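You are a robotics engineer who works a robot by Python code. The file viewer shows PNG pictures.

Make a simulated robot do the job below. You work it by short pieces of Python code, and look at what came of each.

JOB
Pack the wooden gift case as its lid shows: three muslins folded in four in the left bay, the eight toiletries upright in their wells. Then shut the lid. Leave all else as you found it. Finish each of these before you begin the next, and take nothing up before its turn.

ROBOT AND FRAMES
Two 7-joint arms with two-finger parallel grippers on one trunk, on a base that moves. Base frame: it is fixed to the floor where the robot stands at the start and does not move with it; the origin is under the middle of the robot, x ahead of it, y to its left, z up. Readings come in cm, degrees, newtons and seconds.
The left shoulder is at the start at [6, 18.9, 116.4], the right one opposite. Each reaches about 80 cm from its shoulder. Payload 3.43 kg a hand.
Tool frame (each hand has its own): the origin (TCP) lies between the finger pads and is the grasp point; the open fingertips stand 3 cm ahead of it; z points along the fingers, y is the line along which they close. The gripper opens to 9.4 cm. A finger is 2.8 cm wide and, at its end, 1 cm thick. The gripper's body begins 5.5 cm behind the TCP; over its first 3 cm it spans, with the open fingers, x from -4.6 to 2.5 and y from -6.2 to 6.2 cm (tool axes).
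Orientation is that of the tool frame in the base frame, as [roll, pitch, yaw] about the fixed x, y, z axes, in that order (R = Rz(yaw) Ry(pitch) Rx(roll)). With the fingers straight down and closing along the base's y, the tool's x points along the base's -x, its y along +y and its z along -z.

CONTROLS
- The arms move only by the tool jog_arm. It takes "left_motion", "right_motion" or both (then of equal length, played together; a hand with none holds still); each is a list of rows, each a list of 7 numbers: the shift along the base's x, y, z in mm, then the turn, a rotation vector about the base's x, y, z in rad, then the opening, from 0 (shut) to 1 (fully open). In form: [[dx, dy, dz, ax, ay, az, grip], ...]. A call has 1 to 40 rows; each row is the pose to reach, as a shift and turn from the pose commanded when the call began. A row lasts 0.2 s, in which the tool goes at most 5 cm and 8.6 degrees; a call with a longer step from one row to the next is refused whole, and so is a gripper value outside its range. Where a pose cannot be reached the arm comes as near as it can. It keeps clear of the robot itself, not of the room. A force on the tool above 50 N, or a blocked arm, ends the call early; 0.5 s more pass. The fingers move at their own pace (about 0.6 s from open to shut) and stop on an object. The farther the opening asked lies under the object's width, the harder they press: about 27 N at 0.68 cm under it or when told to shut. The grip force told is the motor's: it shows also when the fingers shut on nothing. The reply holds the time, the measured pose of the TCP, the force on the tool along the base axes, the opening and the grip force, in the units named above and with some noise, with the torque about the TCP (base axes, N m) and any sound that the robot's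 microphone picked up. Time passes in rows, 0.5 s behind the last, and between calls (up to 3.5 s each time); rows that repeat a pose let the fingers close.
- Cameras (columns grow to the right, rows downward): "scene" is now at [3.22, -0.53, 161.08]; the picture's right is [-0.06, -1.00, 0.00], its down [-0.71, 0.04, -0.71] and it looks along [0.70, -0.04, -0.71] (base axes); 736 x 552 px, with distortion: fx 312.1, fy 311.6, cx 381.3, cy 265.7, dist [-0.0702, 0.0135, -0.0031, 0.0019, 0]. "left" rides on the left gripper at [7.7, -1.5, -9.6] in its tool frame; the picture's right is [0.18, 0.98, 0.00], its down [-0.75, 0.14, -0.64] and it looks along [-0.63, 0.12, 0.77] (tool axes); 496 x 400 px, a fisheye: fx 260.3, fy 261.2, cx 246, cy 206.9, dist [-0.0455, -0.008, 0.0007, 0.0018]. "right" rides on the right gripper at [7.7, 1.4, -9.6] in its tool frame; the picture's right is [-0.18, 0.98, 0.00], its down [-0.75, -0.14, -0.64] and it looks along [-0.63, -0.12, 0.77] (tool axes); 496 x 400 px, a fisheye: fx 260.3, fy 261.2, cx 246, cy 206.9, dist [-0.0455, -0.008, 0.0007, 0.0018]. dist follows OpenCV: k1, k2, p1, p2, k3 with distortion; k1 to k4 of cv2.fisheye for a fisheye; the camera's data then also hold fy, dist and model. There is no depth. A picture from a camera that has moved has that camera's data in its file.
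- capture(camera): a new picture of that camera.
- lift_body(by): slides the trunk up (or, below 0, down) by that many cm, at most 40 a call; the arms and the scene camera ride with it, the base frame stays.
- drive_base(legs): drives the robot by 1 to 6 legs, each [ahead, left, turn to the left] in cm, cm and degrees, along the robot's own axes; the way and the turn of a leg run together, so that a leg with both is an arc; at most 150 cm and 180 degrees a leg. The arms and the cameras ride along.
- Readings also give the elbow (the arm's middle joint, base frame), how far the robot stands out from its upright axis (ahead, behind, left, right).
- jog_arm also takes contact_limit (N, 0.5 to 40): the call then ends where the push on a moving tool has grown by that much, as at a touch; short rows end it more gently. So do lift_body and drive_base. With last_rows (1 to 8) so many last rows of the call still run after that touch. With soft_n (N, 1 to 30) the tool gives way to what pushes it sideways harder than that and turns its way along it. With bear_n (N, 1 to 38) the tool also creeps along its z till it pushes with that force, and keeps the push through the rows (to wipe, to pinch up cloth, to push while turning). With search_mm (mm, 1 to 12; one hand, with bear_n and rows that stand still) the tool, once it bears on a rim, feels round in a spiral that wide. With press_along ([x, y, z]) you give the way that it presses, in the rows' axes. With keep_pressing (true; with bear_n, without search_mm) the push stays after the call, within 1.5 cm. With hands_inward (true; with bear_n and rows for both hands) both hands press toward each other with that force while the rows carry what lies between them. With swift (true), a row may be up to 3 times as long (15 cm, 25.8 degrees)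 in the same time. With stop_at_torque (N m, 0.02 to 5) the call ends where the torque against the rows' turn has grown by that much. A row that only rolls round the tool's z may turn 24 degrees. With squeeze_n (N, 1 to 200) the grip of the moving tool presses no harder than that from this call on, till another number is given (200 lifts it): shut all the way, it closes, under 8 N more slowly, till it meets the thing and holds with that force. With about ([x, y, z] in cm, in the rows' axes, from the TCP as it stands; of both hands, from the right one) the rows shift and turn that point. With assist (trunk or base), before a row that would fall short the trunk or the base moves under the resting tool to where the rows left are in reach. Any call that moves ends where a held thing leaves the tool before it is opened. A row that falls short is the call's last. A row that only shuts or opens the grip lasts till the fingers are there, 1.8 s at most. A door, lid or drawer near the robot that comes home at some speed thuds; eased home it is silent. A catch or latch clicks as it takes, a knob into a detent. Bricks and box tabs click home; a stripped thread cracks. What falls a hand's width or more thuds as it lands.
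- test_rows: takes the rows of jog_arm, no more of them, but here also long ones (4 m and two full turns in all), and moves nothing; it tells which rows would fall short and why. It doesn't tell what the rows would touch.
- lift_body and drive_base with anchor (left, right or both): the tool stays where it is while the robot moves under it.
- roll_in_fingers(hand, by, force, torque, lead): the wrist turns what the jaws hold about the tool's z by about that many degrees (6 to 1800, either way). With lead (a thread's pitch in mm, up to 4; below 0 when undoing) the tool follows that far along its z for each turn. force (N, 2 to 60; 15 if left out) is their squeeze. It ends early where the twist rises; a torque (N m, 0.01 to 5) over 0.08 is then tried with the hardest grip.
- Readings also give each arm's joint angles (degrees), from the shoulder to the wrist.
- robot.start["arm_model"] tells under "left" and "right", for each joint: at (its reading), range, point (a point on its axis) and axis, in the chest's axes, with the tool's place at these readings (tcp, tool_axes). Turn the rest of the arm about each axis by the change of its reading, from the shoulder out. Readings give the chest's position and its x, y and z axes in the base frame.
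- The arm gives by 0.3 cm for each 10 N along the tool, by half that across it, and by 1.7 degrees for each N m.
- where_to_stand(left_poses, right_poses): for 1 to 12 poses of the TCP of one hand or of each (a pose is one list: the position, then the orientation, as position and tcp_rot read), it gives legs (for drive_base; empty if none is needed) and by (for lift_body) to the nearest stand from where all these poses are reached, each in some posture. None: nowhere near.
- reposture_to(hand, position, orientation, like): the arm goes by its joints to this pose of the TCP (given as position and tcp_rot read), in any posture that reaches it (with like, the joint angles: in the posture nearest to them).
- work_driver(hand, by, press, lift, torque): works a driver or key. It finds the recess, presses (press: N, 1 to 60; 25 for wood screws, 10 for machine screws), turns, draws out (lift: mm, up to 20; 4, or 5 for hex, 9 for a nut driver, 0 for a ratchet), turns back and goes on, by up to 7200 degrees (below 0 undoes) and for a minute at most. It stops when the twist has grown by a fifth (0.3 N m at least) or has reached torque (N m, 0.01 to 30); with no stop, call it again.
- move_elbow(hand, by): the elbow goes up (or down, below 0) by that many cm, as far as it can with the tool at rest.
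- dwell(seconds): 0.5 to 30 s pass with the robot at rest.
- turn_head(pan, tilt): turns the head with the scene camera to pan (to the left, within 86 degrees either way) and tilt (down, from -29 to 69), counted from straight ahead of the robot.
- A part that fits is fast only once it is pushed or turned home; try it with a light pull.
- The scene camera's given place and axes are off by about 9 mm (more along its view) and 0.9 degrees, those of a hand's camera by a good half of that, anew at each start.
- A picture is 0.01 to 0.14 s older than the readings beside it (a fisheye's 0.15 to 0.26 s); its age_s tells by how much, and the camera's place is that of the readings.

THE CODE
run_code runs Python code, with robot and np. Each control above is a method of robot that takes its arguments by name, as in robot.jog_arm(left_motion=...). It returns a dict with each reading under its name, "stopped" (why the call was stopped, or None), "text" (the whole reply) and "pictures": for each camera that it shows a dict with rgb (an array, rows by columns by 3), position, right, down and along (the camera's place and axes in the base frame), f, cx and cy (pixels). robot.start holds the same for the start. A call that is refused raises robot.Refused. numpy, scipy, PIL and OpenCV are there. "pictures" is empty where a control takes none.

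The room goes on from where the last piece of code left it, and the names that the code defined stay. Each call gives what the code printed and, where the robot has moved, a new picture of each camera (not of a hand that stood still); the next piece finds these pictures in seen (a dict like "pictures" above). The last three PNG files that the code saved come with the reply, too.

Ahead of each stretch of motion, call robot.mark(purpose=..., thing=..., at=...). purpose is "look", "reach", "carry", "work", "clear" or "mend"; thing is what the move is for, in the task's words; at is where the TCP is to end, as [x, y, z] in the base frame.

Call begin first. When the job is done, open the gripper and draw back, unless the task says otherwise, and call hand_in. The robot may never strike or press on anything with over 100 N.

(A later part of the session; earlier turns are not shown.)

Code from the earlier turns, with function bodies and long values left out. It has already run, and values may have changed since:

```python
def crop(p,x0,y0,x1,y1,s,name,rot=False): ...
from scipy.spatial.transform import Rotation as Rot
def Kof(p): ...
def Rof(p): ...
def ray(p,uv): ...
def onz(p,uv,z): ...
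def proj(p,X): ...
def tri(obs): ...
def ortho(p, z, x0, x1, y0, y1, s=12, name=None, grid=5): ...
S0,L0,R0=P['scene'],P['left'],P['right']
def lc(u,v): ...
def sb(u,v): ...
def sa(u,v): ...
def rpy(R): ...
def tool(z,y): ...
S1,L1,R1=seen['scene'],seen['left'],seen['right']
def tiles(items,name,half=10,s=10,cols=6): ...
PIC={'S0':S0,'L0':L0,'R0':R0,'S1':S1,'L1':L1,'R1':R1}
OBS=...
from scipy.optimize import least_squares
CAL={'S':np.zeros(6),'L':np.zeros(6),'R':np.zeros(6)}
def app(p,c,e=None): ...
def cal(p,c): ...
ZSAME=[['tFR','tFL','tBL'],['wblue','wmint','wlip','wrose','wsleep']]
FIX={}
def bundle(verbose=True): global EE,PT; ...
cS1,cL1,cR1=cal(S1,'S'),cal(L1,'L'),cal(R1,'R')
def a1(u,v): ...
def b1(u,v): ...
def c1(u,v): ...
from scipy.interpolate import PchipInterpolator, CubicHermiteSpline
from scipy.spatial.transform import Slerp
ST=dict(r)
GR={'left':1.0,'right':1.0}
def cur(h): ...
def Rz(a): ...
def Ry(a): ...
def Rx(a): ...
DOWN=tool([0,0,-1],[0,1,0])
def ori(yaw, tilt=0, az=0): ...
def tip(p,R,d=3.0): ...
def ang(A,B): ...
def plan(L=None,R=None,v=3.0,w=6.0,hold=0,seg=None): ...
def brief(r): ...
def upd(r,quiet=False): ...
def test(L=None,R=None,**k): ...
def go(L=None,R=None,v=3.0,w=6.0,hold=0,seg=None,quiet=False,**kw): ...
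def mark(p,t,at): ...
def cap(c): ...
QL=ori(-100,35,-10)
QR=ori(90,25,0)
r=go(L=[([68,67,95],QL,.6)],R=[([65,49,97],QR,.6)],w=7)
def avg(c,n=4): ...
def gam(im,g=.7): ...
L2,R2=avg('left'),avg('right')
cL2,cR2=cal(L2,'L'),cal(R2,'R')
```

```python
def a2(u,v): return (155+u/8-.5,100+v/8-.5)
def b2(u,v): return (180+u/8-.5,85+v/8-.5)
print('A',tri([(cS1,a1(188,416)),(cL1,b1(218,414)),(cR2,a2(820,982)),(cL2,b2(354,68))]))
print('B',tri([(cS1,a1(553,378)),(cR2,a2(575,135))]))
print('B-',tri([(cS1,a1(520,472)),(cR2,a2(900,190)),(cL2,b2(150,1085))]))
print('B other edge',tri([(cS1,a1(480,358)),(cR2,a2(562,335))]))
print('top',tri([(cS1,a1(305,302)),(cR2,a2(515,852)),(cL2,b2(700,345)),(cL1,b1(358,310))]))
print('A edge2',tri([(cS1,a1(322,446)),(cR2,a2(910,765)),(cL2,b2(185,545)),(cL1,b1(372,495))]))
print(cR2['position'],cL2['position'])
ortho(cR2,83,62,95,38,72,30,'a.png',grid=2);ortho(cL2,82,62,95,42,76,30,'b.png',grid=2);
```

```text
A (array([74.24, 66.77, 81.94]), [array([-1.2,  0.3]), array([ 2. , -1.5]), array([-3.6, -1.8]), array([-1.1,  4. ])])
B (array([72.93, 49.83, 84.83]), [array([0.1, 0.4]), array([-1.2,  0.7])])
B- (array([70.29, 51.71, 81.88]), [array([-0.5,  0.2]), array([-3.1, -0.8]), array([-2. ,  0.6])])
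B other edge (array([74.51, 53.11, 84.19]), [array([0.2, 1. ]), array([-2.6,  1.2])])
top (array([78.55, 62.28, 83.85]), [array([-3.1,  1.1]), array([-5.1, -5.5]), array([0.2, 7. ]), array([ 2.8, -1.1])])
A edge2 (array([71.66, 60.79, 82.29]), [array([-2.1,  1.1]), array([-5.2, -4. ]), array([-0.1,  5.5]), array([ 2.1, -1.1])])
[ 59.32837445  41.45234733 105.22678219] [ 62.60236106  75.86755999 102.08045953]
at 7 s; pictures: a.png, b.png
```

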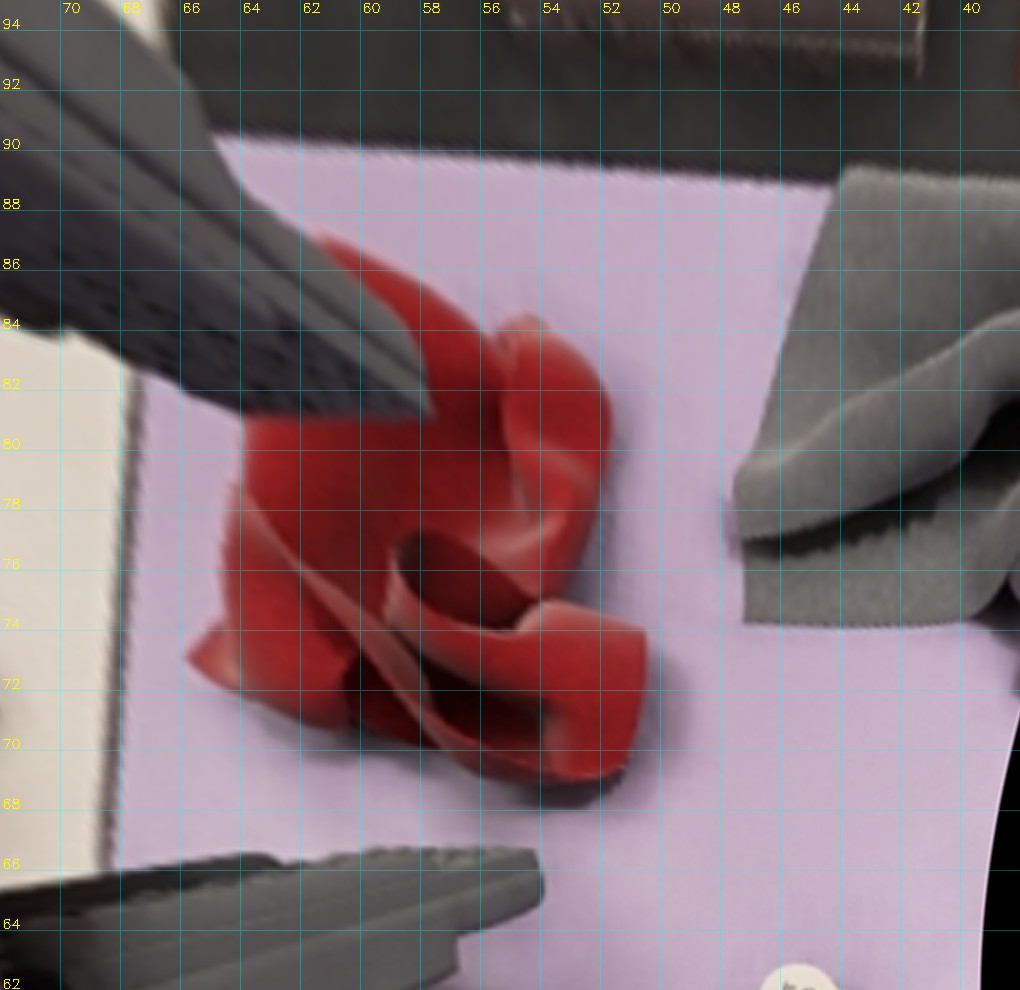

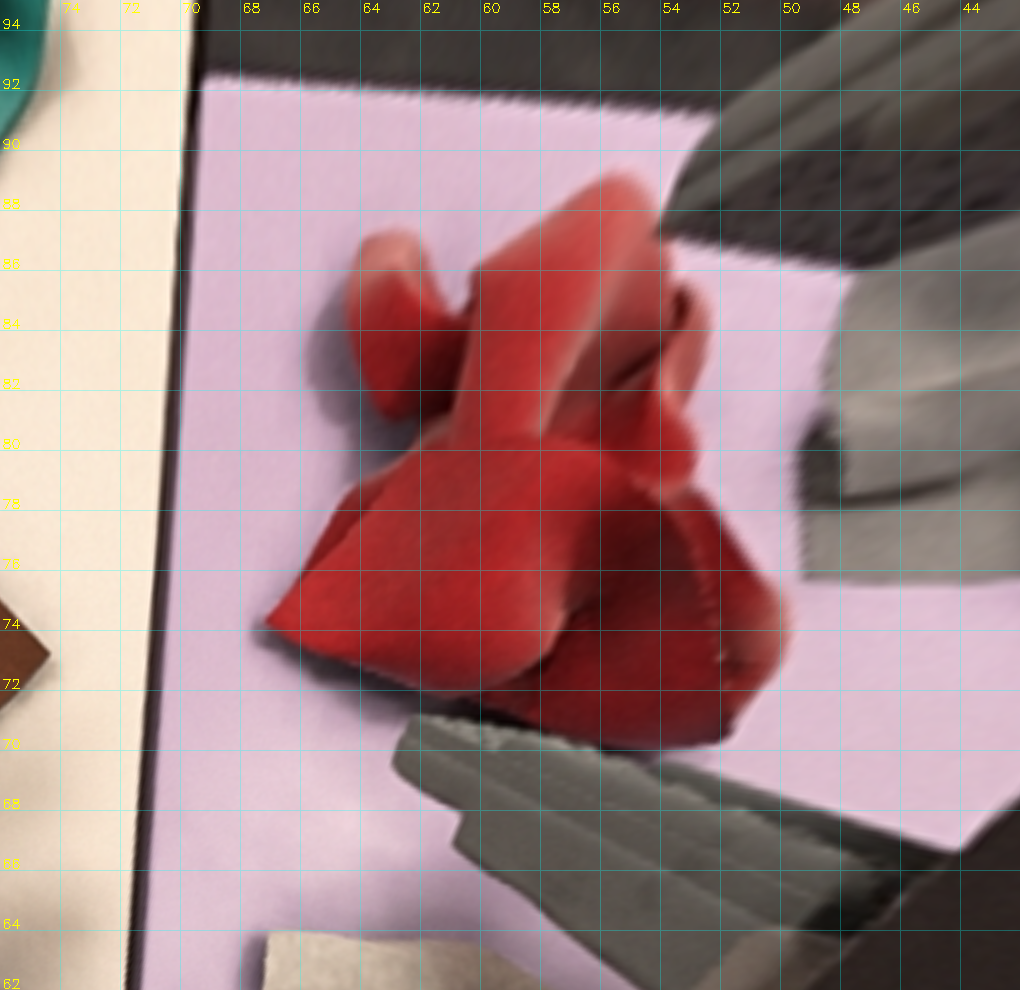

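```python
QL=ori(-105,42,-15)
p1=tip([71.3,66.2,82.7],QL)
test(L=[(p1,QL,.38),(tip([76,64.8,82.1],QL),QL),([72,62,100],QL),([70,60,122],QL)])
mark("reach","red muslin",p1)
r=go(L=[(p1,QL,.38)],v=2.2)
```

```text
19 rows: left hand would fall short: row 3, 4 (row 3: joint 3, 7 at its end (1 is at the shoulder); short by 2.1 cm and 2.0 degrees; another posture of the arm reaches the last pose; with assist the robot looks for a place from which the rows are in reach)
left [68.87, 66.89, 89.45] [141.6, 0.0, 77.2] F [0.2, 0.1, 0.0] w 4.11 0.1 q [13.6, 16.0, 94.7, 25.6, 63.5, 17.7, -173.3]
right [64.97, 49.11, 97.07] [-154.9, 0.0, -89.9] F [-0.3, -0.1, 0.0] w 5.67 0.0 q [-34.7, 44.1, 11.2, 84.2, -36.8, 23.6, -24.0]
t 8.3 base [12.01, 41.62, -0.2] stopped None ['left hand out of reach, approached as far as the arm can: row 4 (row 4: joint 3, 7 at its end (1 is at the shoulder); short by 1.7 cm and 2.0 degrees)', "left joints allow a turn about the tool's z of: [0.0, -360.0]"]
at 8 s; pictures: scene, left
```

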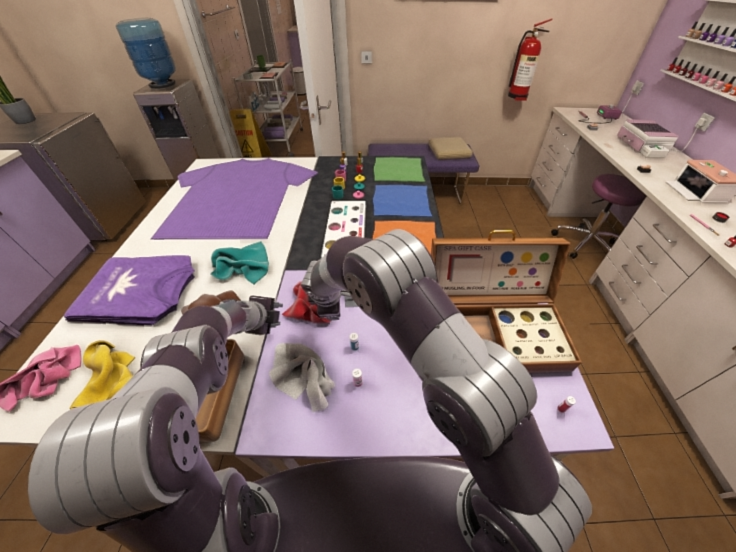

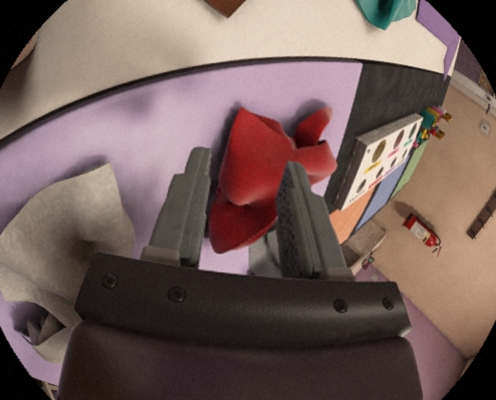

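```python
AM=robot.start['arm_model']
def chest(): return np.array(ST['chest position'],float),np.array(ST['chest axes'],float).T
def fk(h,q,ch=None,pts=False):
    m=AM[h];R=np.eye(3);t=np.zeros(3);P=[]
    for i in range(7):
        a=np.array(m['axis'][i]);p=np.array(m['point'][i]);P.append(R@p+t)
        Ri=Rot.from_rotvec(a/np.linalg.norm(a)*np.radians(q[i]-m['at'][i])).as_matrix()
        t=R@(p-Ri@p)+t;R=R@Ri
    c,C=ch or chest()
    pos=C@(R@np.array(m['tcp'])+t)+c;Q=C@R@np.array(m['tool_axes']).T
    if pts: return np.array(P)@C.T+c
    return pos,Q
for h in ('left','right'):
    p,Q=fk(h,ST[h+'_joint angles']);print(p.round(2),ang(Q,cur(h)[1]),cur(h)[0],AM[h]['range'])
def ik(h,p,Q,q0,ch=None,wq=.002):
    lo,hi=np.array(AM[h]['range']).T
    q0=np.clip(q0,lo+.1,hi-.1)
    def f(q):
        a,A=fk(h,q,ch);return np.r_[a-p,np.degrees(Rot.from_matrix(A@Q.T).as_rotvec())*.5,(q-q0)*wq]
    s=least_squares(f,q0,bounds=(lo,hi),max_nfev=60);return s.x.round(0),round(float(np.linalg.norm(s.fun[:6])),2)
pg=tip([76,64.8,82.1],QL)
for q0 in ([13,16,94,25,63,17,-170],[13,70,10,50,30,30,-120],[13,100,10,10,30,30,-120],[13,16,94,25,-116,-17,7]):
    print(ik('left',p1,QL,np.array(q0,float)),ik('left',pg,QL,np.array(q0,float)))
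L3=avg('left');cL3=cal(L3,'L')
crop(gam(L3['rgb']),180,85,350,265,6,'b.png')
```

```text
[68.76 66.84 89.6 ] 0.09109274349102231 [68.87 66.89 89.45] [[-129.0, 129.0], [-18.0, 155.0], [-26.0, 95.0], [2.0, 147.0], [-164.0, 164.0], [-115.0, 55.0], [-172.0, 172.0]]
[64.83 49.02 97.13] 0.11356459052758815 [64.97 49.11 97.07] [[-129.0, 129.0], [-18.0, 155.0], [-26.0, 95.0], [2.0, 147.0], [-164.0, 164.0], [-115.0, 55.0], [-172.0, 172.0]]
(array([  14.,   33.,   95.,    6.,   61.,   21., -172.]), 1.71) (array([  11.,   44.,   86.,    3.,   64.,   19., -172.]), 0.0)
(array([  14.,   33.,   95.,    6.,   61.,   21., -172.]), 1.71) (array([  11.,   44.,   86.,    2.,   62.,   19., -171.]), 0.0)
(array([  14.,   33.,   95.,    6.,   61.,   21., -172.]), 1.71) (array([  11.,   44.,   86.,    2.,   62.,   19., -171.]), 0.0)
(array([ 15.,  29.,  95.,  15., -97., -19., -15.]), 0.0) (array([  11.,   43.,   83.,    9., -110.,  -18.,    1.]), 0.0)
at 8 s; pictures: b.png
```

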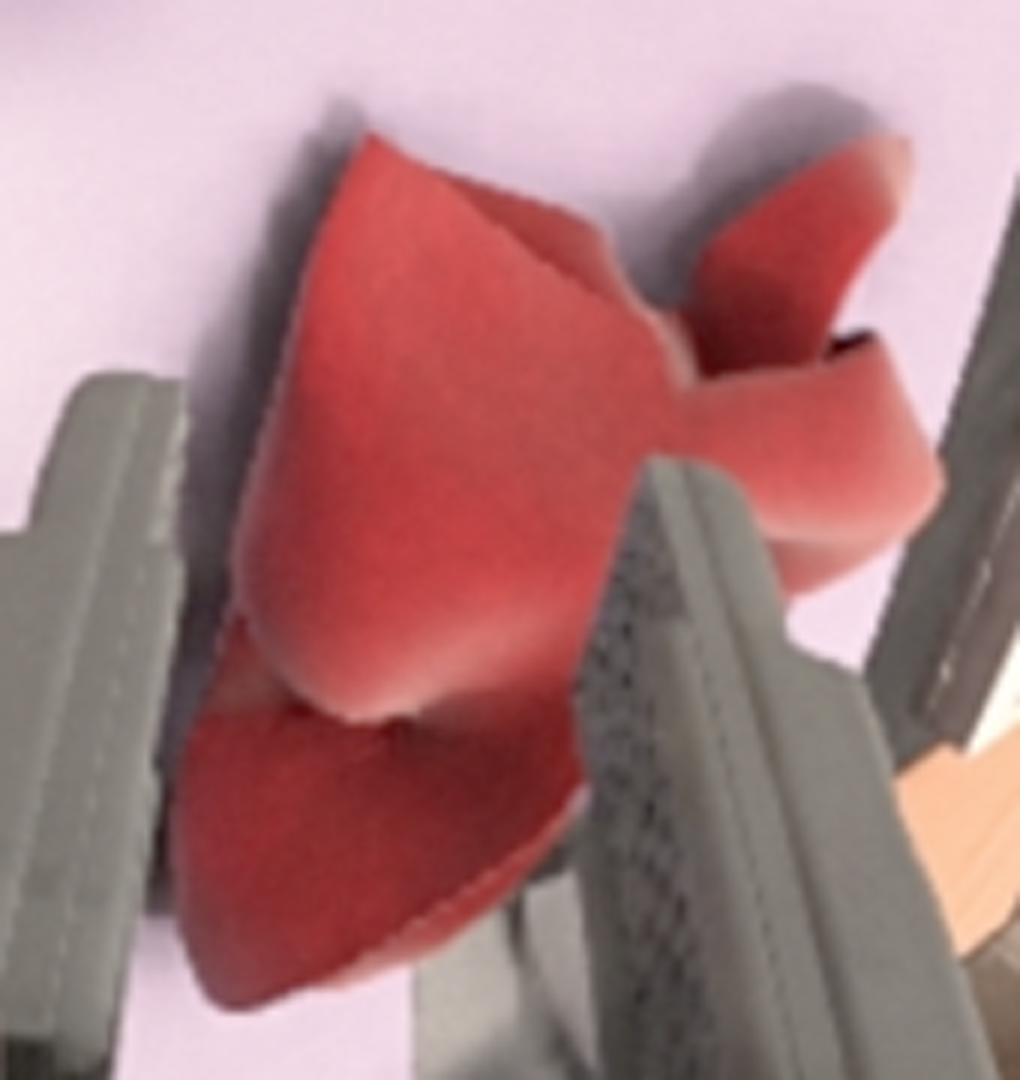

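```python
c,C=chest();print(c)
q=np.array(ST['left_joint angles'])
for dz in (-4.5,-10):
  for az in (-15,-5,5):
    Q=ori(-90+az,42,az);ch=(c+[0,0,dz],C)
    print(dz,az,ik('left',tip([71.3,66.2,82.7],Q),Q,q,ch),ik('left',tip([76,64.8,82.1],Q),Q,q,ch),ik('left',np.array([70,60,120]),Q,np.array([5,10,30,60,0,30,-100.]),ch))
def b3(u,v): return (180+u/6-.5,85+v/6-.5)
print('A',tri([(cL3,b3(370,132)),(cL2,b2(354,68)),(cL1,b1(218,414))]))
for z in (81,81.5,82,82.5): print(z,onz(cL3,[b3(370,132),b3(305,290),b3(240,540),b3(480,225),b3(620,305),b3(590,222)],z).round(1).tolist())
print('tBL',proj(cL3,PT['tBL']),proj(cL2,PT['tBL']),proj(cR2,PT['tBL']),'mint',proj(cR2,PT['mint']),proj(cR2,PT['rose']))
tiles([('',cL3,proj(cL3,PT['tBL'])),('',cL2,proj(cL2,PT['tBL'])),('',cR2,proj(cR2,PT['mint'])),('',cR2,proj(cR2,PT['rose']))],'a.png',half=20,s=7,cols=4)
```

```text
[ 12.17  41.94 116.41]
-4.5 -15 (array([  14.,   20.,   95.,   19.,   61.,   21., -172.]), 1.3) (array([  11.,   32.,   85.,   16.,   64.,   19., -172.]), 0.0) (array([   5.,   -1.,   37.,   69.,   21.,   37., -122.]), 0.0)
-4.5 -5 (array([  10.,   16.,   95.,   26.,   71.,   10., -172.]), 0.91) (array([   8.,   29.,   84.,   22.,   67.,    9., -166.]), 0.0) (array([   1.,   -1.,   34.,   73.,    7.,   33., -100.]), 0.0)
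-4.5 5 (array([   7.,   15.,   95.,   29.,   81.,    1., -172.]), 0.57) (array([  4.,  30.,  95.,   4.,  -5.,   9., -84.]), 0.01) (array([ -3.,  -2.,  36.,  72., -10.,  33., -76.]), 0.0)
-10 -15 (array([  14.,    7.,   95.,   30.,   61.,   22., -172.]), 0.19) (array([  11.,   21.,   82.,   27.,   58.,   20., -166.]), 0.0) (array([   5.,    1.,   29.,   64.,   18.,   46., -117.]), 0.0)
-10 -5 (array([  11.,    4.,   94.,   36.,   65.,   11., -166.]), 0.0) (array([   8.,   20.,   77.,   37.,   62.,    9., -160.]), 0.0) (array([  1.,   1.,  29.,  67.,   6.,  43., -98.]), 0.0)
-10 5 (array([   7.,    5.,   89.,   44.,   72.,    1., -163.]), 0.0) (array([   4.,   22.,   69.,   47.,   74.,   -1., -163.]), 0.0) (array([ -3.,   0.,  29.,  66.,  -8.,  43., -78.]), 0.0)
A (array([75.25, 66.59, 80.61]), [array([0.4, 0.2]), array([ 1. , -0.2]), array([ 0.1, -0.7])])
81 [[74.9, 66.9, 81.0], [73.8, 64.7, 81.0], [72.5, 60.9, 81.0], [76.9, 64.7, 81.0], [80.1, 62.2, 81.0], [79.2, 64.1, 81.0]]
81.5 [[74.5, 67.1, 81.5], [73.5, 65.1, 81.5], [72.2, 61.4, 81.5], [76.5, 65.1, 81.5], [79.6, 62.6, 81.5], [78.7, 64.5, 81.5]]
82 [[74.2, 67.4, 82.0], [73.1, 65.5, 82.0], [71.9, 61.9, 82.0], [76.0, 65.5, 82.0], [79.0, 63.1, 82.0], [78.2, 64.9, 82.0]]
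82.5 [[73.8, 67.7, 82.5], [72.8, 65.9, 82.5], [71.6, 62.4, 82.5], [75.6, 65.8, 82.5], [78.5, 63.6, 82.5], [77.7, 65.2, 82.5]]
tBL [361.80424268  63.46253317] [343.4230094   65.36420924] [160.91616398 201.00579482] mint [330.73836517  55.64317356] [469.12448117  71.13345343]
at 8 s; pictures: a.png
```

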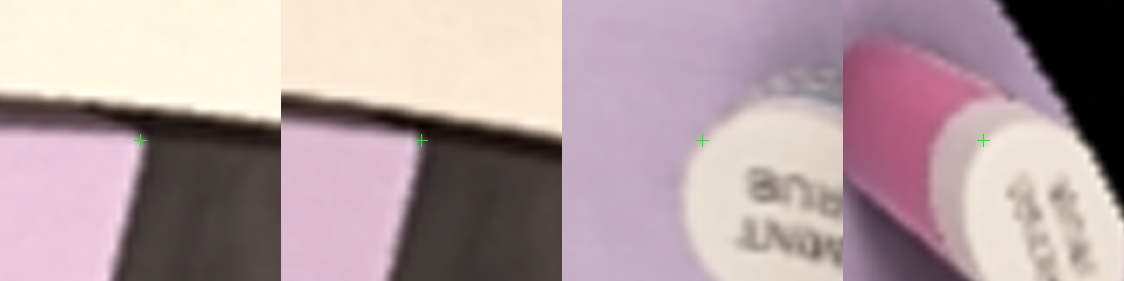

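```python
def toolcam(h):
    s=1 if h=='left' else -1
    p=dict(L0 if h=='left' else R0)
    P0=np.array(robot.start[h+'_position']);Q0=Rot.from_euler('xyz',robot.start[h+'_tcp_rot'],degrees=True).as_matrix()
    p['position']=Q0.T@(np.array(p['position'])-P0)
    for k in ('right','down','along'): p[k]=Q0.T@np.array(p[k])
    return p
TC={h:toolcam(h) for h in ('left','right')}
print({h:(TC[h]['position'].round(2),TC[h]['along'].round(3)) for h in TC})
it=[]
for h,pics in (('left',[(L1,9.39),(L2,5.7),(L3,4.11)]),('right',[(R0,9.39),(R1,9.39),(R2,5.67)])):
    for p,w in pics:
        q=dict(p);q['rgb']=gam(p['rgb'],.5)
        for s in (-1,1):
            uv=proj(TC[h],[0,s*w/2,3]);it.append((h+' %.1f %.0f,%.0f'%(s*w,*uv),q,uv))
tiles(it,'a.png',half=28,s=5,cols=4)
for h in TC: print(h,[(proj(TC[h],[x,s*2.85,3])-proj(TC[h],[0,s*2.85,3])).round(1).tolist() for s in (-1,1) for x in (1.4,-1.4)])
```

```text
{'left': (array([ 7.75, -1.54, -9.66]), array([-0.63 ,  0.119,  0.767])), 'right': (array([ 7.71,  1.34, -9.61]), array([-0.63 , -0.118,  0.768]))}
left [[2.3, -21.9], [-1.9, 19.9], [6.9, -20.1], [-6.5, 18.4]]
right [[-6.8, -20.3], [6.4, 18.6], [-2.1, -22.0], [1.7, 20.0]]
at 8 s; pictures: a.png
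```

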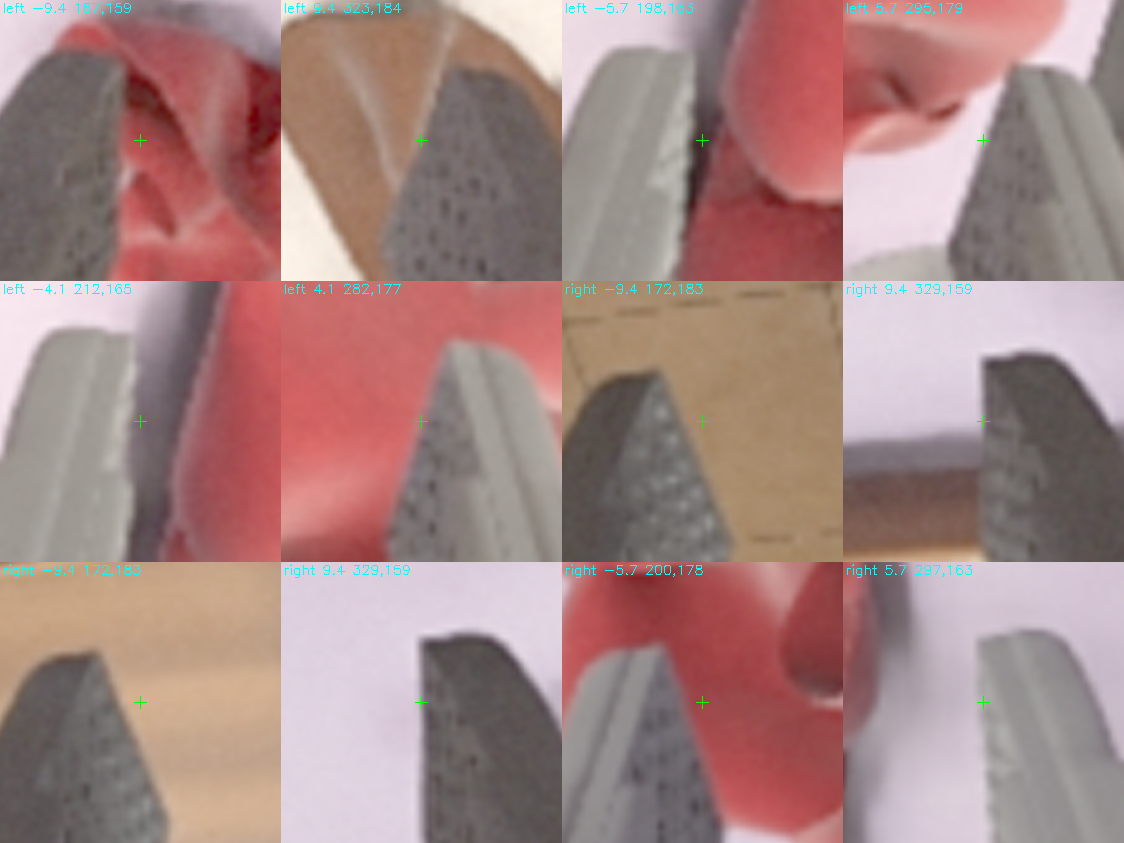

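```python
FO=[]
for h,w,s,top,low in [('left',9.39,-1,(-15,-82),None),('left',9.39,1,(32,-72),(-38,98)),('left',5.7,-1,(-7,-88),None),('left',5.7,1,(29,-76),(-36,105)),('left',4.11,-1,(-5,-88),None),('left',4.11,1,(28,-80),(-35,104)),
 ('right',9.39,-1,(-41.5,-50),(31.5,119.5)),('right',9.39,1,(0,-64.5),None),('right',5.67,-1,(-37,-57),(22,118)),('right',5.67,1,(-6,-65),None)]:
    uv=proj(TC[h],[0,s*w/2,3])
    FO.append((h,w,s,1,uv+np.array(top)/5))
    if low: FO.append((h,w,s,-1,uv+np.array(low)/5))
PIC.update(L2=L2,R2=R2,L3=L3)
OBS['tBL']['L3']=proj(cL3,PT['tBL'])+np.array([7,-3])/7
OBS['tBL']['L2']=proj(cL2,PT['tBL'])+np.array([1,-7])/7
OBS['mint']['R2']=(344.6,65.3);OBS['rose']['R2']=(477.6,82.3)
OBS['redA']={'S1':a1(188,416),'L1':b1(218,414),'R1':c1(210,430),'R2':a2(820,982),'L2':b2(354,68),'L3':b3(370,132)}
OBS['greyA']={'S1':a1(625,364),'R2':(218,88.5)}
del OBS['cFL']['S1']
def bundle(verbose=True):
    ks=list(OBS);pn=[n for n in PIC if any(n in OBS[k] for k in ks)]
    X0=np.array([tri([(PIC[c],uv) for c,uv in OBS[k].items()])[0] if len(OBS[k])>1 else PT[k] for k in ks])
    def un(x): return {c:x[6*i:6*i+6] for i,c in enumerate('SLR')},x[21:21+6*len(pn)].reshape(-1,6),x[21+6*len(pn):].reshape(-1,3)
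    def f(x):
        C,E,X=un(x);r=[];a,dz,dw=x[18:21]
        for j,n in enumerate(pn):
            q=app(PIC[n],C[n[0]],E[j]);ii=[i for i,k in enumerate(ks) if n in OBS[k]]
            r+=list(((proj(q,X[ii])-np.array([OBS[ks[i]][n] for i in ii]))/.4).ravel())
            r+=list(E[j]/([.1,.1,.1,.1,.1,.1] if n[0]=='S' else [.25,.25,.25,.2,.2,.2]))
        tc={h:app(TC[h],C[h[0].upper()]) for h in TC}
        for h,w,s,sx,uv in FO: r+=list((proj(tc[h],[sx*(1.25+a),s*(w+dw)/2,3+dz])-uv)/.6)
        r+=[a/.2,dz/.05,dw/.1]
        r+=list(C['S']/[.5,.5,.8,.6,.6,.6])+list(C['L']/[.3,.3,.4,.35,.35,.35])+list(C['R']/[.3,.3,.4,.35,.35,.35])
        for g in ZSAME:
            z=np.array([X[ks.index(k),2] for k in g]);r+=list((z-z.mean())/.03)
        for k,z in FIX.items(): r.append((X[ks.index(k),2]-z)/.08)
        return np.array(r)
    s=least_squares(f,np.r_[np.zeros(21+6*len(pn)),X0.ravel()],loss='soft_l1',f_scale=2)
    C,E,X=un(s.x);CAL.update(C)
    global PT,EE
    PT=dict(zip(ks,X));EE=dict(zip(pn,E))
    if verbose:
        print({c:v.round(2) for c,v in C.items()},s.x[18:21].round(2));print({n:e.round(2).tolist() for n,e in EE.items()})
        for k in ks: print(k,PT[k].round(2),{n:(proj(app(PIC[n],C[n[0]],EE[n]),PT[k])-uv).round(1).tolist() for n,uv in OBS[k].items()})
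bundle()
```

```text
{'S': array([ 0.65,  0.32,  0.19, -0.28,  0.59,  0.25]), 'L': array([ 0.09, -0.15,  0.08,  0.17,  0.12,  0.11]), 'R': array([ 0.03, -0.35, -0.09,  0.22, -0.03, -0.03])} [ 0.06 -0.01  0.11]
{'S0': [-0.0, -0.01, -0.02, -0.01, 0.01, 0.01], 'L0': [-0.24, -0.08, 0.02, 0.15, 0.1, -0.1], 'R0': [0.15, 0.08, 0.23, -0.09, -0.06, 0.02], 'S1': [-0.0, -0.01, 0.01, 0.01, -0.01, -0.03], 'L1': [-0.21, 0.19, -0.07, 0.11, 0.02, -0.04], 'R1': [0.18, 0.11, 0.25, -0.01, -0.12, 0.02], 'L2': [-0.11, -0.0, -0.17, 0.01, 0.04, -0.11], 'R2': [0.49, -0.01, -0.0, -0.16, -0.0, -0.04], 'L3': [-0.1, -0.14, -0.15, -0.01, 0.22, 0.13]}
neroli [43.94 21.92 86.25] {'S0': [0.0, 0.1], 'L0': [-0.2, -0.0], 'R0': [0.1, 0.3], 'S1': [0.1, 0.1], 'R1': [0.2, -0.1]}
lime [43.71  7.   85.61] {'S0': [0.1, -0.0], 'L0': [-0.1, -0.3], 'R0': [0.0, 0.1], 'S1': [-0.1, -0.1], 'R1': [0.2, 0.1]}
lip [39.22 -7.79 86.08] {'S0': [0.1, 0.0], 'L0': [0.1, 0.1], 'R0': [0.0, 0.0], 'R1': [-0.1, -0.1]}
rose [51.05 43.68 85.9 ] {'S0': [0.3, -0.0], 'L0': [-0.1, -0.1], 'S1': [0.0, -0.0], 'R1': [0.1, 0.1], 'L1': [0.1, 0.2], 'R2': [0.1, 0.0]}
mint [61.82 44.2  86.05] {'S0': [-0.2, -0.1], 'R0': [-0.0, -0.1], 'S1': [0.1, 0.2], 'L1': [-0.1, -0.2], 'R2': [-0.1, 0.1]}
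tFR [ 28.78 -16.6   79.89] {'S0': [-0.1, -0.3], 'R0': [-0.0, -0.2], 'R1': [-0.1, 0.0]}
tFL [35.21 73.06 79.89] {'L0': [0.2, -0.1], 'S1': [0.0, -0.1]}
tBL [95.1  68.66 79.9 ] {'S1': [-0.0, -0.1], 'L1': [-0.2, 0.1], 'L3': [-0.2, -0.3], 'L2': [-0.0, 0.2]}
cFL [51.54 22.64 85.41] {'S0': [-0.5, 0.2], 'L0': [0.1, 0.8], 'R0': [-0.1, -0.3], 'R1': [-0.5, -0.2]}
wblue [65.87 -1.38 84.3 ] {'S0': [0.0, 0.1], 'L0': [0.0, 0.2], 'R0': [-0.0, 0.0], 'S1': [0.0, 0.3]}
wmint [54.6 -0.4 84.3] {'S0': [0.1, 0.1], 'L0': [-0.0, -0.1], 'S1': [-0.0, -0.3], 'R1': [0.1, -0.0]}
wlip [ 53.72 -12.74  84.3 ] {'L0': [-0.0, -0.2], 'R0': [0.0, 0.1], 'R1': [-0.0, 0.2]}
wrose [54.15 -6.68 84.3 ] {'S0': [0.0, 0.0], 'L0': [0.1, -0.2], 'R0': [0.0, 0.2], 'S1': [0.1, 0.0], 'R1': [0.0, 0.1]}
wsleep [ 59.25 -10.34  84.3 ] {'S0': [0.1, -0.0], 'L0': [0.0, -0.1], 'R0': [0.0, 0.0], 'S1': [0.0, -0.1], 'R1': [0.1, -0.0]}
redA [74.72 66.87 80.97] {'S1': [-0.3, -0.3], 'L1': [0.2, -0.1], 'R1': [-0.0, 0.1], 'R2': [0.1, -0.3], 'L2': [-0.0, -0.1], 'L3': [0.1, 0.2]}
greyA [76.   47.07 80.99] {'S1': [0.1, 0.3], 'R2': [-0.1, 0.1]}
at 8 s; pictures: none, as the robot has not moved
```

```python
def safe(L=None,R=None,v=3.0,w=6.0,hold=0,seg=None,**kw):
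    m=plan(L,R,v,w,hold,seg);t=robot.test_rows(**m)['text']
    if 'every row is in reach' not in t:
        print('NOT RUN:',t);raise RuntimeError('reach')
    return go(L,R,v,w,hold,seg,**kw)
mark("reach","red muslin",[69.5,65.5,84.6])
upd(robot.lift_body(by=-10,anchor='both'))
QL=ori(-95,42,-5)
p1=tip([72.3,65.3,82.4],QL)
r=safe(L=[(p1,QL,.36)],v=2)
```

```text
left [68.85, 66.92, 89.47] [141.6, 0.0, 77.2] F [0.1, 0.2, -0.4] w 4.11 0.0 q [13.7, 0.6, 86.2, 43.2, 48.3, 21.4, -157.3]
right [64.91, 49.12, 97.11] [-155.0, 0.0, -89.9] F [0.2, -0.2, 0.0] w 5.67 0.1 q [-34.7, 32.3, 14.2, 79.7, -24.3, 35.2, -38.1]
t 11.1 base [12.01, 41.62, -0.2] stopped None []
left [70.26, 65.53, 84.6] [138.1, 0.2, 84.8] F [0.2, 0.0, -0.1] w 3.51 0.1 q [9.4, 7.1, 95.6, 30.3, 59.1, 11.1, -159.2]
right [64.91, 49.12, 97.12] [-155.0, 0.0, -89.9] F [0.2, -0.2, -0.1] w 5.67 0.0 q [-34.8, 32.2, 14.2, 79.7, -24.4, 35.1, -38.0]
t 12.2 base [12.01, 41.62, -0.2] stopped None ["left joints allow a turn about the tool's z of: [10.0, -360.0]"]
at 12 s; pictures: scene, left
```

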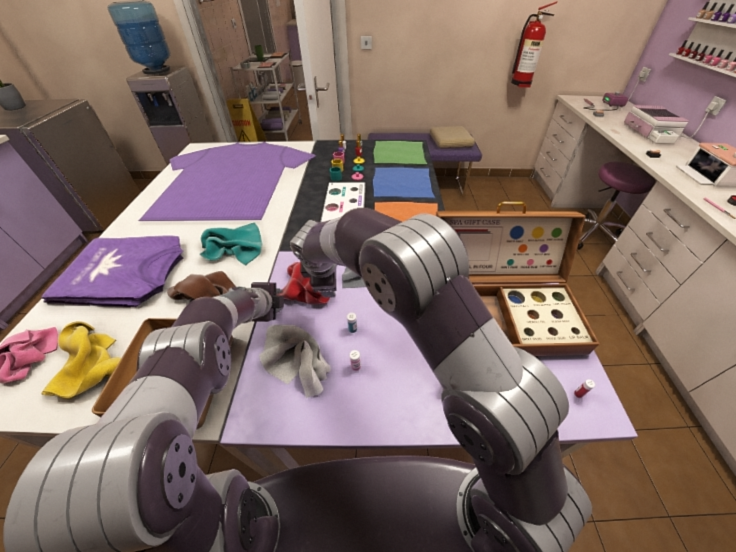

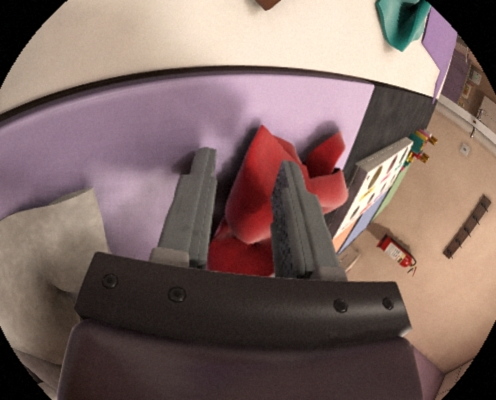

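```python
p2=tip([76.3,64.7,81.9],QL)
mark("reach","red muslin",p2)
r=safe(L=[(tip([73.0,65.1,81.9],QL),QL),(p2,QL)],v=1.2)
crop(gam(r['pictures']['left']['rgb'] if 'left' in r['pictures'] else robot.capture(camera='left')['pictures']['left']['rgb']),150,80,360,290,5,'a.png')
```

```text
left [71.69, 65.05, 84.38] [138.8, -0.2, 85.2] F [-0.9, 1.0, 1.5] w 3.51 0.1 q [8.0, 12.8, 87.6, 33.7, 56.4, 9.5, -155.6]
right [64.91, 49.12, 97.11] [-155.0, 0.0, -89.9] F [0.2, -0.5, -0.1] w 5.67 0.1 q [-34.7, 32.3, 14.1, 79.6, -24.3, 35.2, -38.1]
t 13.4 base [12.01, 41.62, -0.2] stopped stopped in row 4 (left hand): the force on the tool passed its limit at 50 N (the readings are from after the stop); the commanded pose is now the measured one ["left joints allow a turn about the tool's z of: [30.0, -360.0]", 'stops so far: 1, the hardest at 50 N', 'stopped in row 4 (left hand): the force on the tool passed its limit at 50 N (the readings are from after the stop); the commanded pose is now the measured one']
at 13 s; hardest force stop 50 N; pictures: scene, left, a.png
```

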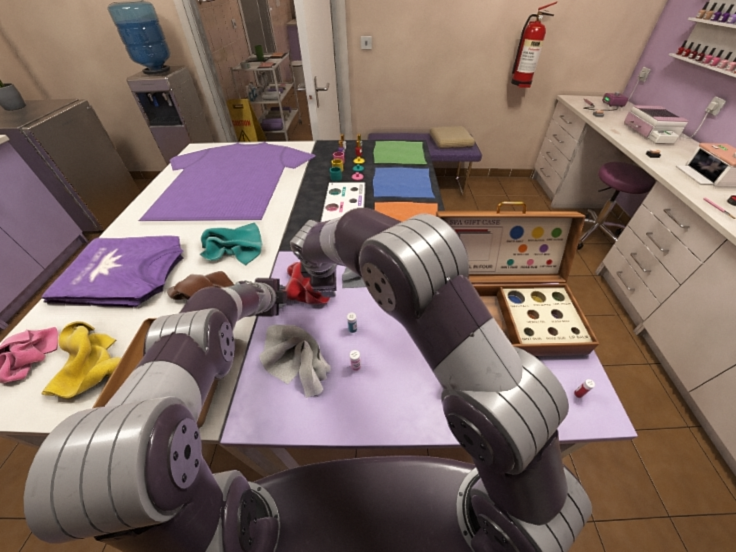

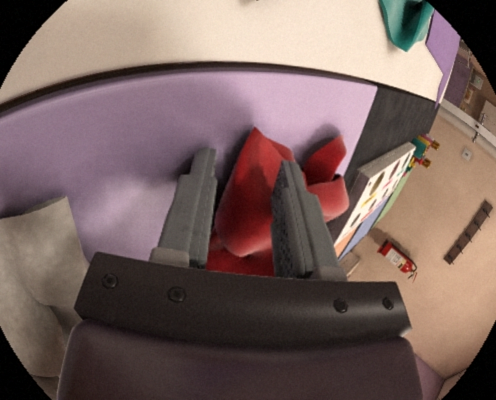

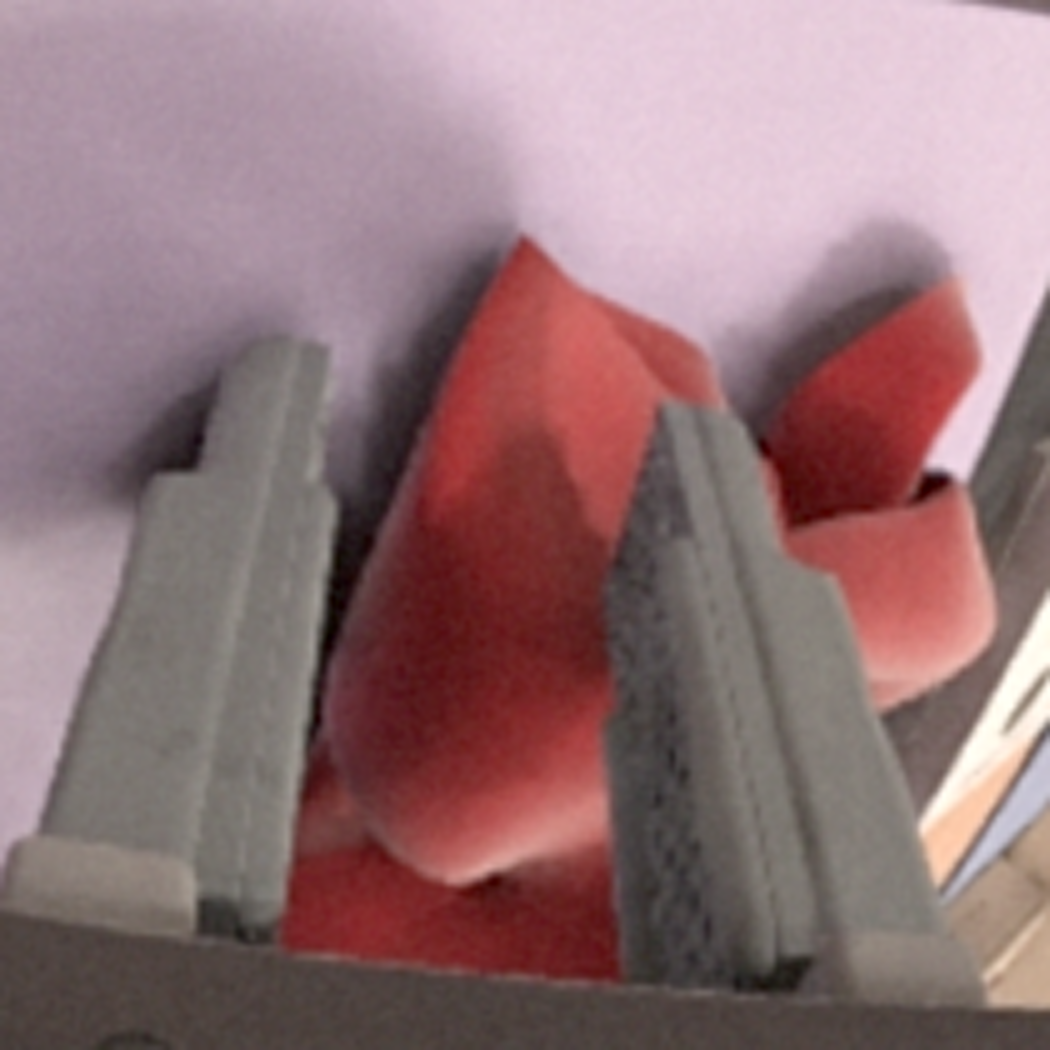

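```python
print(ST['left_wrist_torque'])
p,Q=cur('left')
p2=tip([76.4,64.6,82.45],QL)
mark("mend","red muslin",p2)
r=safe(L=[(p+[0.3,0,.33],QL),(p2,QL)],v=.7,contact_limit=6)
crop(gam(robot.capture(camera='left')['pictures']['left']['rgb']),150,80,360,290,5,'a.png')
```

```text
[0.04, 0.06, 0.0]
left [74.52, 64.75, 84.63] [137.7, 0.0, 85.2] F [0.2, -0.2, -0.4] w 3.3 0.2 q [7.4, 20.3, 80.0, 32.3, 54.6, 9.6, -152.9]
right [64.88, 49.11, 97.12] [-155.0, 0.0, -89.9] F [0.3, 0.0, -0.1] w 5.67 0.1 q [-34.8, 32.1, 14.2, 79.8, -24.4, 35.1, -38.0]
t 15.5 base [12.0, 41.62, -0.2] stopped None ["left joints allow a turn about the tool's z of: [40.0, -360.0]", 'stops so far: 1, the hardest at 50 N']
at 16 s; pictures: scene, left, a.png
```

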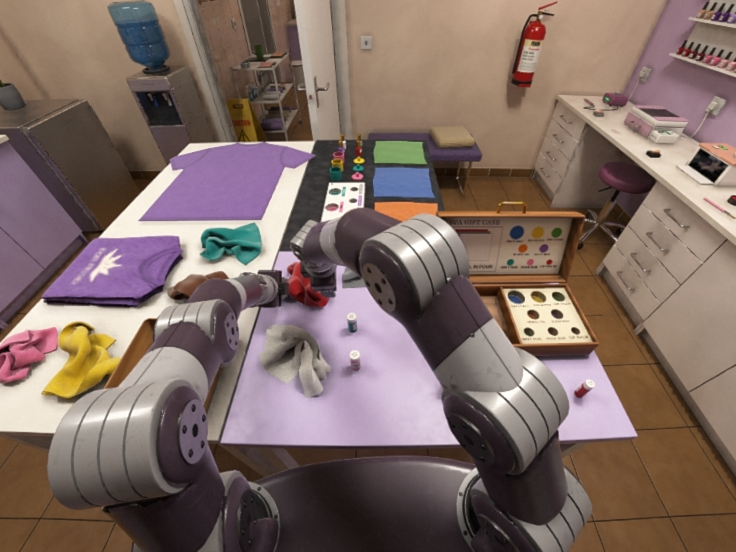

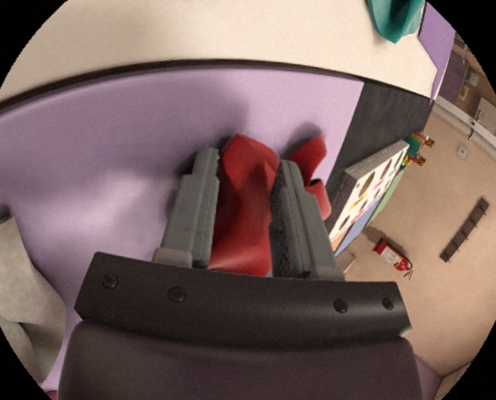

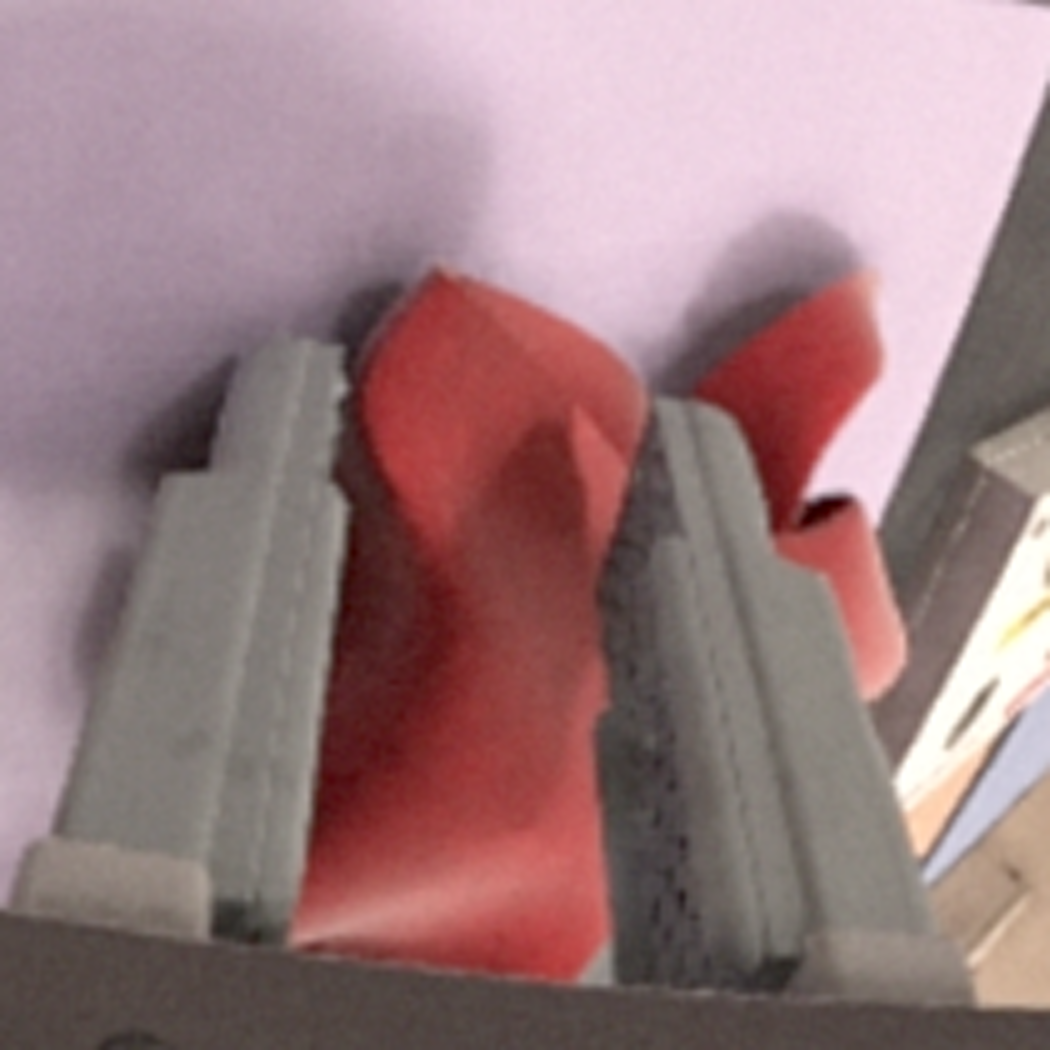

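```python
mark("reach","red muslin",cur('left')[0])
r=robot.jog_arm(left_motion=[[0,0,0,0,0,0,.22],[0,0,-1.5,0,0,0,.1],[0,0,-4,0,0,0,0],[0,0,-5,0,0,0,0],[0,0,-5,0,0,0,0]]);GR['left']=0;upd(r)
mark("work","red muslin",[73,65,96])
r=safe(L=[([73,65,96],QL)],v=2.5)
crop(gam(robot.capture(camera='left')['pictures']['left']['rgb']),130,60,380,300,4,'a.png')
```

```text
left [74.48, 64.83, 84.14] [137.6, -0.3, 85.3] F [0.2, -0.2, 0.2] w 0.21 12.6 q [7.4, 20.9, 81.0, 30.8, 54.9, 9.3, -153.4]
right [64.89, 49.11, 97.12] [-155.0, 0.0, -89.9] F [0.2, -0.1, -0.1] w 5.67 0.0 q [-34.8, 32.1, 14.2, 79.8, -24.4, 35.1, -38.0]
t 17.7 base [12.01, 41.62, -0.2] stopped None ["left joints allow a turn about the tool's z of: [40.0, -360.0]", 'stops so far: 1, the hardest at 50 N']
left [72.97, 65.05, 95.98] [138.0, 0.3, 84.8] F [0.4, 0.2, -0.7] w 0.21 11.9 q [8.2, 6.3, 63.4, 57.9, 38.7, 14.1, -137.4]
right [64.9, 49.11, 97.11] [-155.0, 0.0, -89.9] F [0.4, 0.0, 0.1] w 5.67 0.0 q [-34.8, 32.2, 14.2, 79.7, -24.4, 35.1, -38.0]
t 19.4 base [12.01, 41.62, -0.2] stopped None ["left joints allow a turn about the tool's z of: [50.0, -360.0]", 'stops so far: 1, the hardest at 50 N']
at 19 s; pictures: scene, left, a.png
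```

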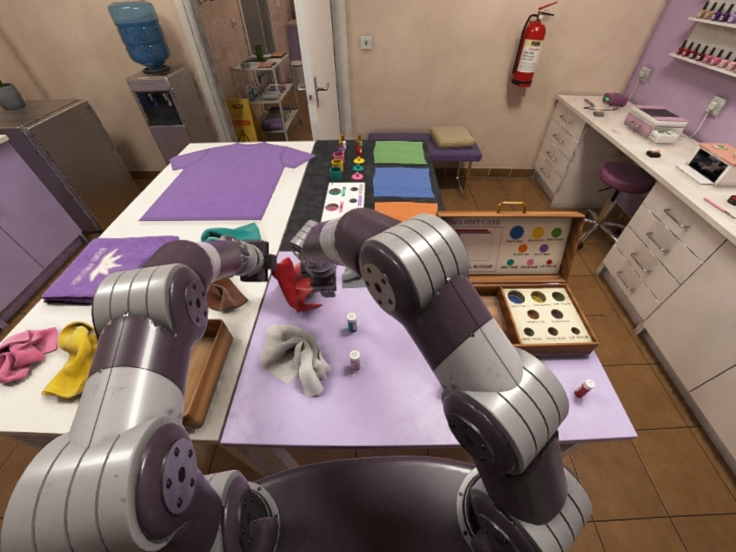

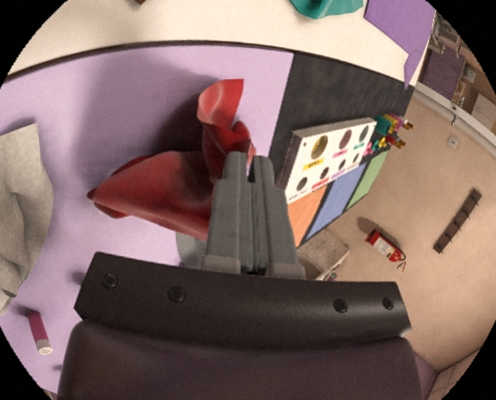

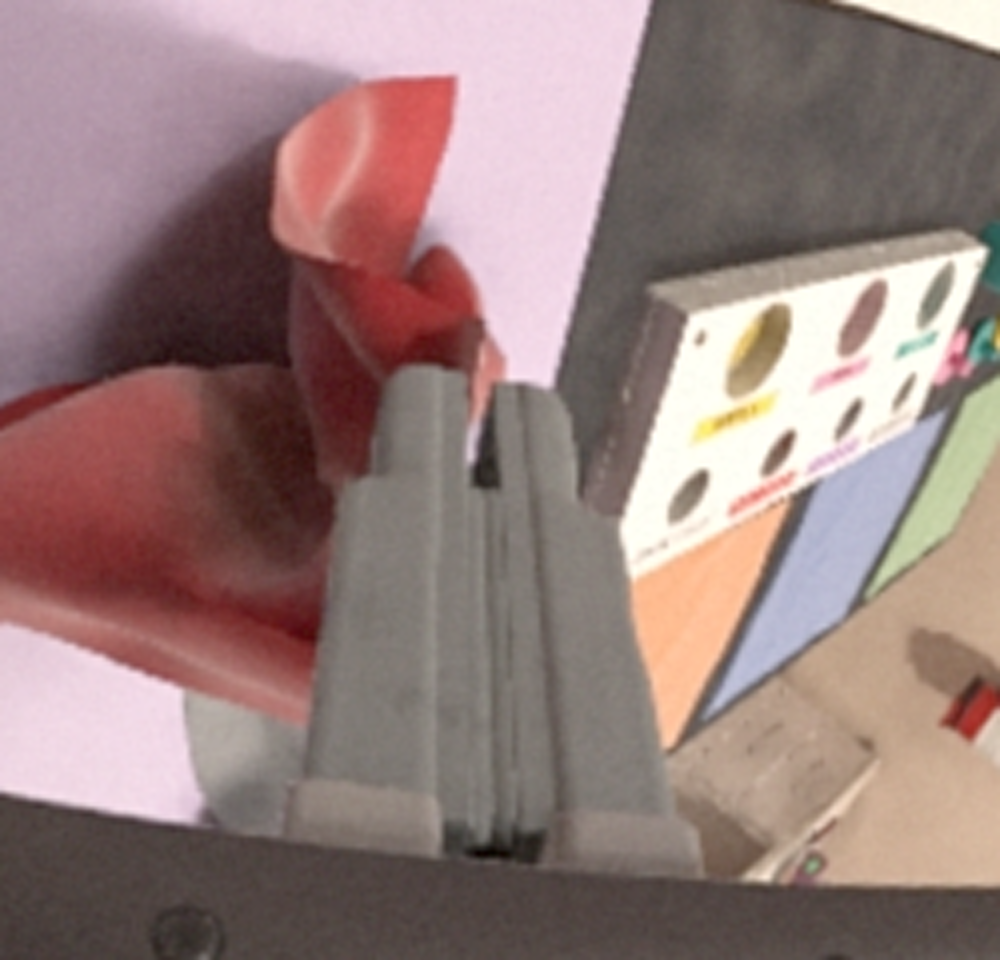

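```python
R3=avg('right');S3=avg('scene')
crop(gam(R3['rgb']),130,80,350,300,5,'a.png')
crop(gam(S3['rgb']),240,230,360,330,9,'b.png')
```

```text
at 20 s; pictures: a.png, b.png
```

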